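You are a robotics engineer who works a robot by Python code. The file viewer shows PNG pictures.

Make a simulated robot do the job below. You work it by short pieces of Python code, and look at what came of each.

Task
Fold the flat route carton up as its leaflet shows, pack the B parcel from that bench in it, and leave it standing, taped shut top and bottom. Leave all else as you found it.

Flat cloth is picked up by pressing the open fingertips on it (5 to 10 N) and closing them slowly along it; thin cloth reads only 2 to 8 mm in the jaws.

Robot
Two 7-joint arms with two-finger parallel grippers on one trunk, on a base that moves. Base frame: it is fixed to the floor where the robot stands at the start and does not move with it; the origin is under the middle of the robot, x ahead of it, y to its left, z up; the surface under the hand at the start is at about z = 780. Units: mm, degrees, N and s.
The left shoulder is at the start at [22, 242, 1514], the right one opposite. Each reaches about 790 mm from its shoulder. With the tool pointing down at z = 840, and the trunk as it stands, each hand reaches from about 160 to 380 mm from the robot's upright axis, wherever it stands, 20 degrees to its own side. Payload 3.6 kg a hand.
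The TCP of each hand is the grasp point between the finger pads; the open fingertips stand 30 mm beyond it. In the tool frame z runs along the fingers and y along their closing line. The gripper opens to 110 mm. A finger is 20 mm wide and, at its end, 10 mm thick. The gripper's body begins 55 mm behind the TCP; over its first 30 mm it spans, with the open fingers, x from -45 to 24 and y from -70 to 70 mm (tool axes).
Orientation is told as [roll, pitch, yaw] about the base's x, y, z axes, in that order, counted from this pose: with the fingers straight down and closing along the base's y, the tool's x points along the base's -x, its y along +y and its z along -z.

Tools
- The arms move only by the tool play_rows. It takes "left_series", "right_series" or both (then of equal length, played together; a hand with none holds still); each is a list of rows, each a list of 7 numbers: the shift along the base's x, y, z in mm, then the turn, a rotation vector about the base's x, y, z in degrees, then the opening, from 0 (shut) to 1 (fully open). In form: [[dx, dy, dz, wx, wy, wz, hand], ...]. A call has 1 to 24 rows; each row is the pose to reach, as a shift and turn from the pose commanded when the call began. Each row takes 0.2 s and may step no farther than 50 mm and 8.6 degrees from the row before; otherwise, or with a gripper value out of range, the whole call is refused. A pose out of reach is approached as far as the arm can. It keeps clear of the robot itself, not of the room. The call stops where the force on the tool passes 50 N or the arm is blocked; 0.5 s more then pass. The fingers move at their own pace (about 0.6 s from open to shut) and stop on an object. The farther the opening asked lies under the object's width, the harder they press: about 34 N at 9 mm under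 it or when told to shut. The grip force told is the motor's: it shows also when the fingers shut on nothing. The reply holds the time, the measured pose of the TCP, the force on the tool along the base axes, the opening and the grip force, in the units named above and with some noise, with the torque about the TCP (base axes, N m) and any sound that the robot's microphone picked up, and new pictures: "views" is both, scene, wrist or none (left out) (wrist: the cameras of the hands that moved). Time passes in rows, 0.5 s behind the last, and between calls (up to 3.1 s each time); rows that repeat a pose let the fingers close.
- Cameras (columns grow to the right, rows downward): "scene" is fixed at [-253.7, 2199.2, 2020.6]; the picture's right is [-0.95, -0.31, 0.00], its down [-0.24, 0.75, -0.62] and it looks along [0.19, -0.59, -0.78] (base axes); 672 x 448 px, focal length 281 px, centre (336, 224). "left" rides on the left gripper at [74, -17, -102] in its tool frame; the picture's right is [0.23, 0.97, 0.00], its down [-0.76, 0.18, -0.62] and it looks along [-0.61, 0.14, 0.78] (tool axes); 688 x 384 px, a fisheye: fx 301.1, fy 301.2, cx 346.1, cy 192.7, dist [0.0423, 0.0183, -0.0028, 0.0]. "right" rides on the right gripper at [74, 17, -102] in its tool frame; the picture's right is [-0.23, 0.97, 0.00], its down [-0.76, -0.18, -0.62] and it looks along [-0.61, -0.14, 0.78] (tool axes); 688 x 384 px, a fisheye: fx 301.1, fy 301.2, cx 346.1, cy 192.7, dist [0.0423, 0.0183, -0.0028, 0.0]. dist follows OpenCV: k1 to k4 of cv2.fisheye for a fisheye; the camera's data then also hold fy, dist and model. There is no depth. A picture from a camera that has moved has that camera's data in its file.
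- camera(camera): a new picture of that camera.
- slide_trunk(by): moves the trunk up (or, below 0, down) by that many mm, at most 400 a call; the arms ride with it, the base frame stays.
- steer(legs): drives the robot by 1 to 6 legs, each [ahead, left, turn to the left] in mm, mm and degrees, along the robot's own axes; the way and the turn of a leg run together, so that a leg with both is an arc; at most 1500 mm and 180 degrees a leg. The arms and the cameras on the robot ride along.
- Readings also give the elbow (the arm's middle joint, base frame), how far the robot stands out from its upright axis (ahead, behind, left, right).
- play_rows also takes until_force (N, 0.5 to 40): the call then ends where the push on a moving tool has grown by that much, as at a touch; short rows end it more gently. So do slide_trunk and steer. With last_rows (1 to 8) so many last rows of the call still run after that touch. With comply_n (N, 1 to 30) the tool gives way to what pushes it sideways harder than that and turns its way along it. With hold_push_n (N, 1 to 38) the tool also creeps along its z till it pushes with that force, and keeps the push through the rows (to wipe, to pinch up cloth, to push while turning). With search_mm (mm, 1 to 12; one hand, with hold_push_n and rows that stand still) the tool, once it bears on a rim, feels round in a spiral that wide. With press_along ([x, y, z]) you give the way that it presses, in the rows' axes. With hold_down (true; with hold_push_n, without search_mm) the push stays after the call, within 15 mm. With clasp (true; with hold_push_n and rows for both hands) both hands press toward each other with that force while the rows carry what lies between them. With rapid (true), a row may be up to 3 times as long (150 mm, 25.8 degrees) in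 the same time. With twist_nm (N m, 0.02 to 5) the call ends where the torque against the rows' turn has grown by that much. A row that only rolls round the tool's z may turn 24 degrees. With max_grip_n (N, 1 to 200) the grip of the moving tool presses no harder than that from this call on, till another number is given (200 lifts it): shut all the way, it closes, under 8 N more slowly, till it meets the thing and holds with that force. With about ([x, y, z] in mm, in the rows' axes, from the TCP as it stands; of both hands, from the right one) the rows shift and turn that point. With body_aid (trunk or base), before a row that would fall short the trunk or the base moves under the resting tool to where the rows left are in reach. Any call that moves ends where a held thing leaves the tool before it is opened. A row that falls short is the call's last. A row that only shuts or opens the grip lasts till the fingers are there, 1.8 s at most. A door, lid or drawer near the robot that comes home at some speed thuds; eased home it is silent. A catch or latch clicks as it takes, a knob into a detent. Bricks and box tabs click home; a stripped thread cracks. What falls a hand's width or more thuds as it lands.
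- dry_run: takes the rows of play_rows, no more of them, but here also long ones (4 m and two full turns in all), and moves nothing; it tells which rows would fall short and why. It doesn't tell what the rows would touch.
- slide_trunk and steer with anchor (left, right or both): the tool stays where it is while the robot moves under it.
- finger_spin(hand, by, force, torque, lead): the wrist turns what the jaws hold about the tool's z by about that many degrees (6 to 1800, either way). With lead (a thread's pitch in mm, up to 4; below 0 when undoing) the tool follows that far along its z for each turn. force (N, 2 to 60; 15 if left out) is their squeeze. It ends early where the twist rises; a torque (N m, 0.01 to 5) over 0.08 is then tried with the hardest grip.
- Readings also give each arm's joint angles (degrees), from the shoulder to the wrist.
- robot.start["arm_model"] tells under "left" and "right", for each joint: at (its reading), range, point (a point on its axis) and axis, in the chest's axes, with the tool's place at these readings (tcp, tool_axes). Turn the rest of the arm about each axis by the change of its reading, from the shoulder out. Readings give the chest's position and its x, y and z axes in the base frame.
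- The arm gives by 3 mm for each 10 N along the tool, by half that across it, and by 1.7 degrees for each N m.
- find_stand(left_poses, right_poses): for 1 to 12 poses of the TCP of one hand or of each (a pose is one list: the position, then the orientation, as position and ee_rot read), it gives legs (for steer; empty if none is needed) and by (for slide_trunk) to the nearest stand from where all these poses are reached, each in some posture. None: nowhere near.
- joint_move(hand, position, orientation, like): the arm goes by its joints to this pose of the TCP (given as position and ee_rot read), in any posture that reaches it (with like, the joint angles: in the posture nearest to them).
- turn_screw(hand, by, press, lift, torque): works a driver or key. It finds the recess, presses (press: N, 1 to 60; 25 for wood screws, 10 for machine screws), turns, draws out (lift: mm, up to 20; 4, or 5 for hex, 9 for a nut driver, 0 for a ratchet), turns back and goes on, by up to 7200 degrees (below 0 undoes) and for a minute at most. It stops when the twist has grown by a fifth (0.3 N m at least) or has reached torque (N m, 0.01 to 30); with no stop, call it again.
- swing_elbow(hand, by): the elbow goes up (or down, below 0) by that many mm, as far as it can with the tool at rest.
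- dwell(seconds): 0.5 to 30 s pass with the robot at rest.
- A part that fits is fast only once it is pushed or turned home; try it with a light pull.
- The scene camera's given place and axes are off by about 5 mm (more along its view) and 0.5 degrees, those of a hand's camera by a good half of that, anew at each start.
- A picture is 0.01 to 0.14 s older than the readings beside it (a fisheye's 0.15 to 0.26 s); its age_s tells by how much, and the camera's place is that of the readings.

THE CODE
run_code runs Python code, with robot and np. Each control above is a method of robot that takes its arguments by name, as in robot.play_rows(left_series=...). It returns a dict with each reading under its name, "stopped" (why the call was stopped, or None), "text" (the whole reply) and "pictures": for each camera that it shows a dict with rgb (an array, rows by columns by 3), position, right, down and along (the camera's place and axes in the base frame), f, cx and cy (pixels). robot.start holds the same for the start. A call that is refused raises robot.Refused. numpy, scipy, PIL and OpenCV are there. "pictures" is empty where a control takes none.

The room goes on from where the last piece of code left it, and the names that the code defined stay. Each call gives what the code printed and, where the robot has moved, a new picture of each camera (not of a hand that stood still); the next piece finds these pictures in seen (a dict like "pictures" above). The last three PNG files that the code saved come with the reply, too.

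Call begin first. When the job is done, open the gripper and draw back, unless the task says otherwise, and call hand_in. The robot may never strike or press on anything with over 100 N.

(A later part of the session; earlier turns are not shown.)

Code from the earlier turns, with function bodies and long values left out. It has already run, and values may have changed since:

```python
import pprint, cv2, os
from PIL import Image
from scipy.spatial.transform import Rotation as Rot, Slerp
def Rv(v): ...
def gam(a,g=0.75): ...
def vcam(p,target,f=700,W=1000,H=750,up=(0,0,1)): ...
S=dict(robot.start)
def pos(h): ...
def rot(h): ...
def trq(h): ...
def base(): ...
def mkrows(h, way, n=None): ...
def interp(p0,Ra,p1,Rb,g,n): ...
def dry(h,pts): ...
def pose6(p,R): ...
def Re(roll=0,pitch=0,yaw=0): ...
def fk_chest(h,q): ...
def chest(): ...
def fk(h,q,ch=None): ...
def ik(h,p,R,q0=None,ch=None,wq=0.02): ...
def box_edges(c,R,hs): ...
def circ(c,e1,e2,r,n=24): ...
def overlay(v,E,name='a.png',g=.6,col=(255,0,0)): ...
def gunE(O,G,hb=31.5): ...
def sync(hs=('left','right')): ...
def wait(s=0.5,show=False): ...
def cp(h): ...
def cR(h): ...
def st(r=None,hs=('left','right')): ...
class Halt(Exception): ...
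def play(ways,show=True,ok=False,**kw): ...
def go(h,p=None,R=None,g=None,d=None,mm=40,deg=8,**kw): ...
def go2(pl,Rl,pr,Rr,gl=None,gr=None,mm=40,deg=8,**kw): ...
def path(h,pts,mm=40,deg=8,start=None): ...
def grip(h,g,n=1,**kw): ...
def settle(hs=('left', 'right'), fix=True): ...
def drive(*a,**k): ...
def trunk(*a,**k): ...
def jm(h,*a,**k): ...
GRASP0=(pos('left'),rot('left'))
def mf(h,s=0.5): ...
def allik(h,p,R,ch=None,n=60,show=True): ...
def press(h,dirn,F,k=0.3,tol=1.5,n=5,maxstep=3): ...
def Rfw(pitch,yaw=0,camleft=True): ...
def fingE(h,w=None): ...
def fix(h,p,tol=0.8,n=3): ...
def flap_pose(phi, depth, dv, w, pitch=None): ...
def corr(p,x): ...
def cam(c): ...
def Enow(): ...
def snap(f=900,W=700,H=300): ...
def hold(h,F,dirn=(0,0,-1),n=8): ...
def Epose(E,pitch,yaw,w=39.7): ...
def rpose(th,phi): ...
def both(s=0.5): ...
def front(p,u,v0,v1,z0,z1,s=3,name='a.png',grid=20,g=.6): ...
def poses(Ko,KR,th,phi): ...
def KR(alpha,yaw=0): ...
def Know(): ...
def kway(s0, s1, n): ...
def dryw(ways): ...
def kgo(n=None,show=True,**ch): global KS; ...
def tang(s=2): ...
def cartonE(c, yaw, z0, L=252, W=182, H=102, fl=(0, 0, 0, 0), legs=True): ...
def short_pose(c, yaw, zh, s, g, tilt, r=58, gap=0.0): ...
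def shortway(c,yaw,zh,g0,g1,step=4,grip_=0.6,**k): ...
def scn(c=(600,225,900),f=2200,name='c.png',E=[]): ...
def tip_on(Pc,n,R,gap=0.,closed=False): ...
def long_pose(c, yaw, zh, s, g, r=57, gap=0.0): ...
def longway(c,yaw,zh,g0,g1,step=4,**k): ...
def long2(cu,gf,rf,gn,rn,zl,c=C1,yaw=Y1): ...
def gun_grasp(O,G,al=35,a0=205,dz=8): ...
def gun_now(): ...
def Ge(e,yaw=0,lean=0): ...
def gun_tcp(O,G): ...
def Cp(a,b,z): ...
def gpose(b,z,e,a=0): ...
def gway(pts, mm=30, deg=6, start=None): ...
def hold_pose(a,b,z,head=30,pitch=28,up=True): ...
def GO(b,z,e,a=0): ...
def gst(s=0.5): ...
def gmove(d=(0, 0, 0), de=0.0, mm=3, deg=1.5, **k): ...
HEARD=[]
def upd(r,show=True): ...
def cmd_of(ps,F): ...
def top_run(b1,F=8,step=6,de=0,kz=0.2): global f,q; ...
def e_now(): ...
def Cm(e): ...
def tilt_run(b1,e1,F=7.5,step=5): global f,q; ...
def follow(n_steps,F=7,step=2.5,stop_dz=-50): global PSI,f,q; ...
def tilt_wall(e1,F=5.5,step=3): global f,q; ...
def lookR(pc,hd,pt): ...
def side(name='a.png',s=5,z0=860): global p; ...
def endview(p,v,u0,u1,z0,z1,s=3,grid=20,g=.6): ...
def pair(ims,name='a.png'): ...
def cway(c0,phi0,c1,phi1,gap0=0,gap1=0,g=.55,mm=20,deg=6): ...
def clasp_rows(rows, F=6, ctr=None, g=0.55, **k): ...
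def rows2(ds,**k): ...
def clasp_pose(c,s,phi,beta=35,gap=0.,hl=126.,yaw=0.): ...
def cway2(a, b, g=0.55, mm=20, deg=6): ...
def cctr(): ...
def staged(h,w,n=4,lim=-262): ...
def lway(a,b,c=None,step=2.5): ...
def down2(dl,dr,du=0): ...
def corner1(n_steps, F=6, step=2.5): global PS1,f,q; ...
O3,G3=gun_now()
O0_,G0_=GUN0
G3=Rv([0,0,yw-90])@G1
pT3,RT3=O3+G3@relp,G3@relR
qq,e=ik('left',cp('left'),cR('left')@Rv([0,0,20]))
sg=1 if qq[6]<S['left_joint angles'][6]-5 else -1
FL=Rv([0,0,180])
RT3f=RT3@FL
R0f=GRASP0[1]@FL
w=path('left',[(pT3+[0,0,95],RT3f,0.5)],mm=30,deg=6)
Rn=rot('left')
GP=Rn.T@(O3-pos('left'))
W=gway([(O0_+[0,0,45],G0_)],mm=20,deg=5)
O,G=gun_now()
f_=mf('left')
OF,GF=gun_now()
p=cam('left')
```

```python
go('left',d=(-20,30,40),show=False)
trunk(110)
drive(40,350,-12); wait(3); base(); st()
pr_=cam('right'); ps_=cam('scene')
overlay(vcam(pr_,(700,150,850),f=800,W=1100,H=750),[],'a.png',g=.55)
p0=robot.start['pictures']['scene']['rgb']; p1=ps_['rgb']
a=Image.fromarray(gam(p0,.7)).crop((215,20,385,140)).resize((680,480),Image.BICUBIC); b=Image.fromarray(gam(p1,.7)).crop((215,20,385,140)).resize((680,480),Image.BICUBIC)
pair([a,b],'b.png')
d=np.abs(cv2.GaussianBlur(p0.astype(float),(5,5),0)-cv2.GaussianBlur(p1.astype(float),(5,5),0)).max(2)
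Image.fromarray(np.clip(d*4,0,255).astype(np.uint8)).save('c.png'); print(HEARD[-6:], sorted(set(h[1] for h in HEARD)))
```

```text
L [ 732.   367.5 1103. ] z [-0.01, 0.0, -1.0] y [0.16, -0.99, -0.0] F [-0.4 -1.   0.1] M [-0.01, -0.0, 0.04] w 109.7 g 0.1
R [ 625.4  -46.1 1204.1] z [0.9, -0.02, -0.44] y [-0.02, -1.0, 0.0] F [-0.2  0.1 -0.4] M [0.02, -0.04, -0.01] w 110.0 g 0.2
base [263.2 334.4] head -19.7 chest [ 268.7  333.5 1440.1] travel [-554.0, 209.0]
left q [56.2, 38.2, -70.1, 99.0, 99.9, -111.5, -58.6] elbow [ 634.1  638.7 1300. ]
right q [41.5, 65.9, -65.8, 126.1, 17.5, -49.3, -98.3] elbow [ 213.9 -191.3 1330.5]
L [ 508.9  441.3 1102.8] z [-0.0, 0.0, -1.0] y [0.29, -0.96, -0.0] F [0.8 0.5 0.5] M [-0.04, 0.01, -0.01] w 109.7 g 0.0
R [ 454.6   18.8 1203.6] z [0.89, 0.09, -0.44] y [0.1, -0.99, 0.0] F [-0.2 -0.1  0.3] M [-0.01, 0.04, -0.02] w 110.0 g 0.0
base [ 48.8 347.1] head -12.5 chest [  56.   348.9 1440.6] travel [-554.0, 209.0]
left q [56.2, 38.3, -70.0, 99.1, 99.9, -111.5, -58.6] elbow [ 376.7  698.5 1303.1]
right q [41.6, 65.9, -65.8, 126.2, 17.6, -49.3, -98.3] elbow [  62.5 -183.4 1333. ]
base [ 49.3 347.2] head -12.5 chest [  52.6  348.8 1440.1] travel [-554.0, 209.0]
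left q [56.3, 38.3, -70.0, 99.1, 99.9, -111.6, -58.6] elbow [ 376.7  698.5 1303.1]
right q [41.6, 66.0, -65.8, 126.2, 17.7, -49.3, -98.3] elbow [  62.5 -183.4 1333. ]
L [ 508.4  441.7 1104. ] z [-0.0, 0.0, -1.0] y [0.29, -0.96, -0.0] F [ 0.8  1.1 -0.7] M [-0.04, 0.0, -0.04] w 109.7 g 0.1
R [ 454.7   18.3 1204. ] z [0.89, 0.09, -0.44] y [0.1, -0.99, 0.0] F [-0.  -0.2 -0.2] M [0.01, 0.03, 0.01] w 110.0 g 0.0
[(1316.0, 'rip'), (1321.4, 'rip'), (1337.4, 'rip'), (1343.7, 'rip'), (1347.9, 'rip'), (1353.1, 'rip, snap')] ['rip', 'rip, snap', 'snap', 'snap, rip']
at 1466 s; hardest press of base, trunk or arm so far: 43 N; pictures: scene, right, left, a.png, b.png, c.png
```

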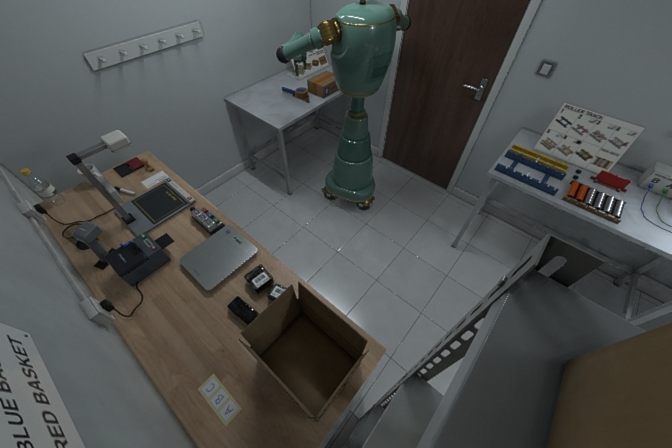

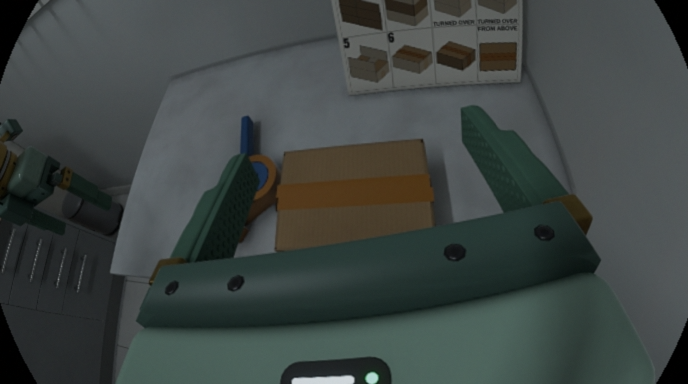

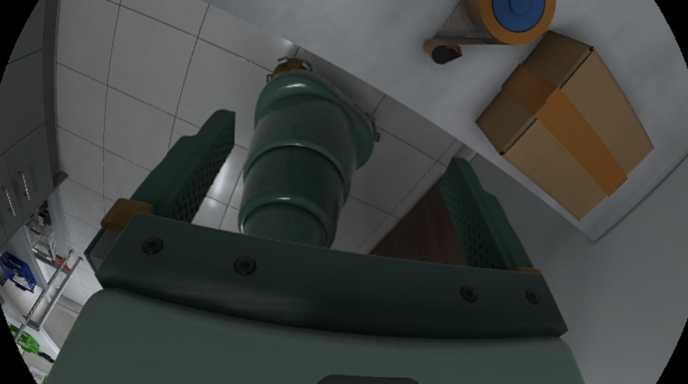

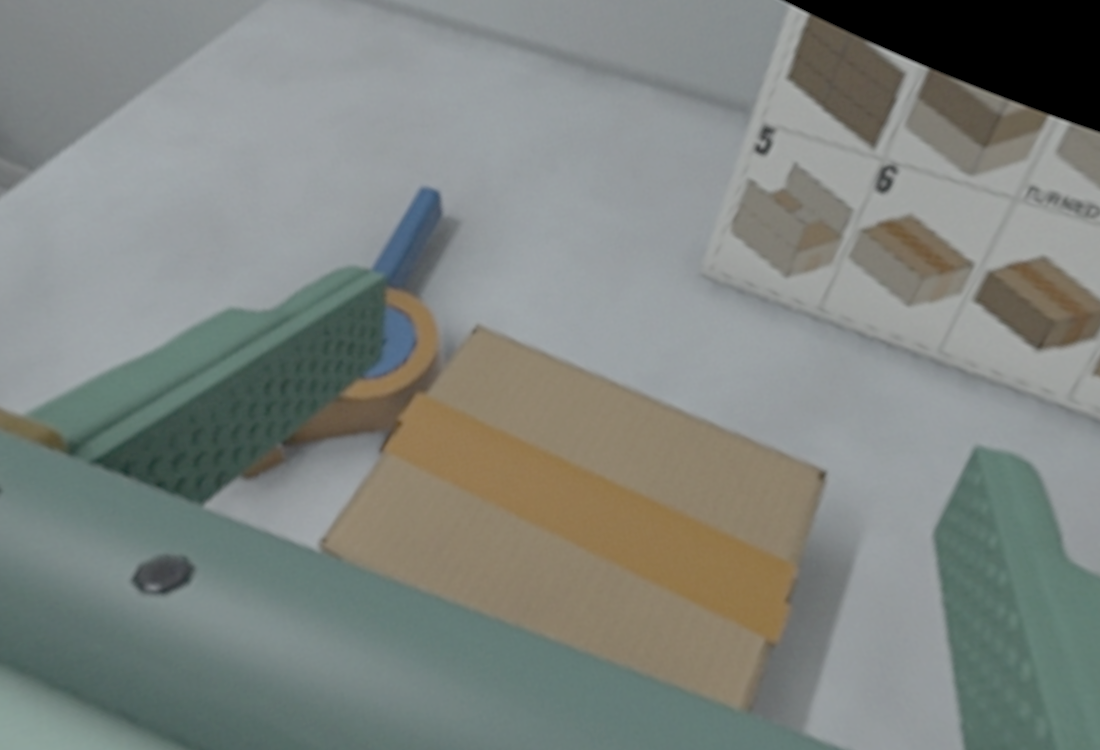

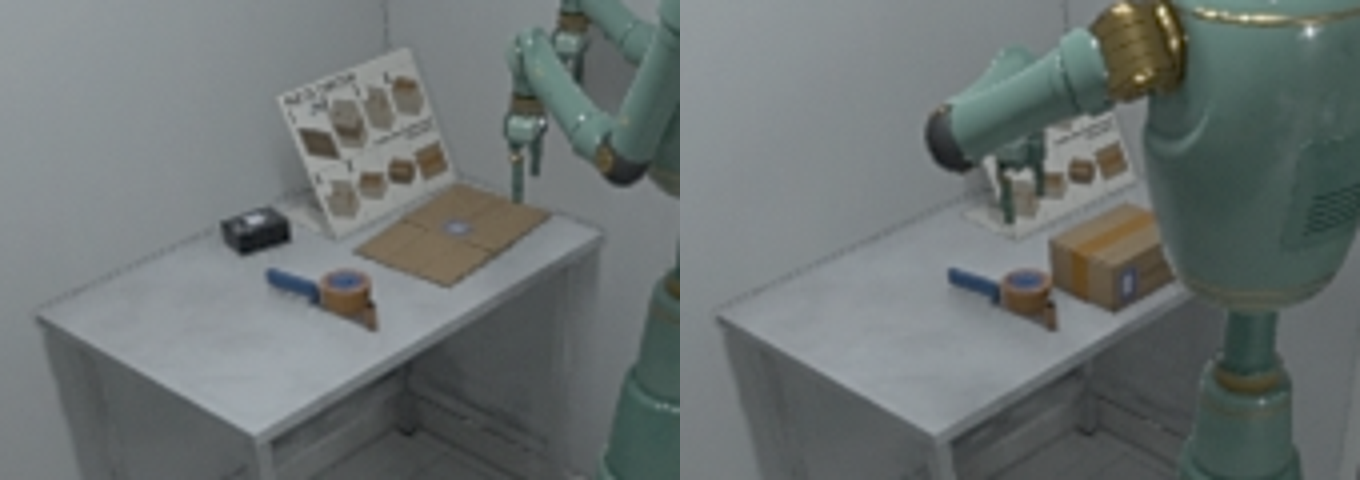

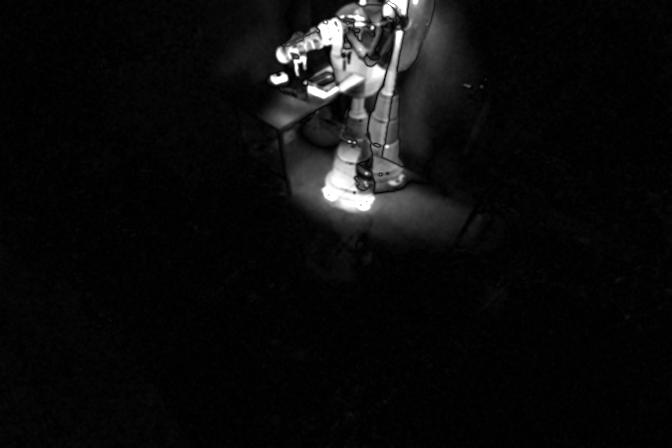

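Request:
hand_in()

```text
Handed in.
```

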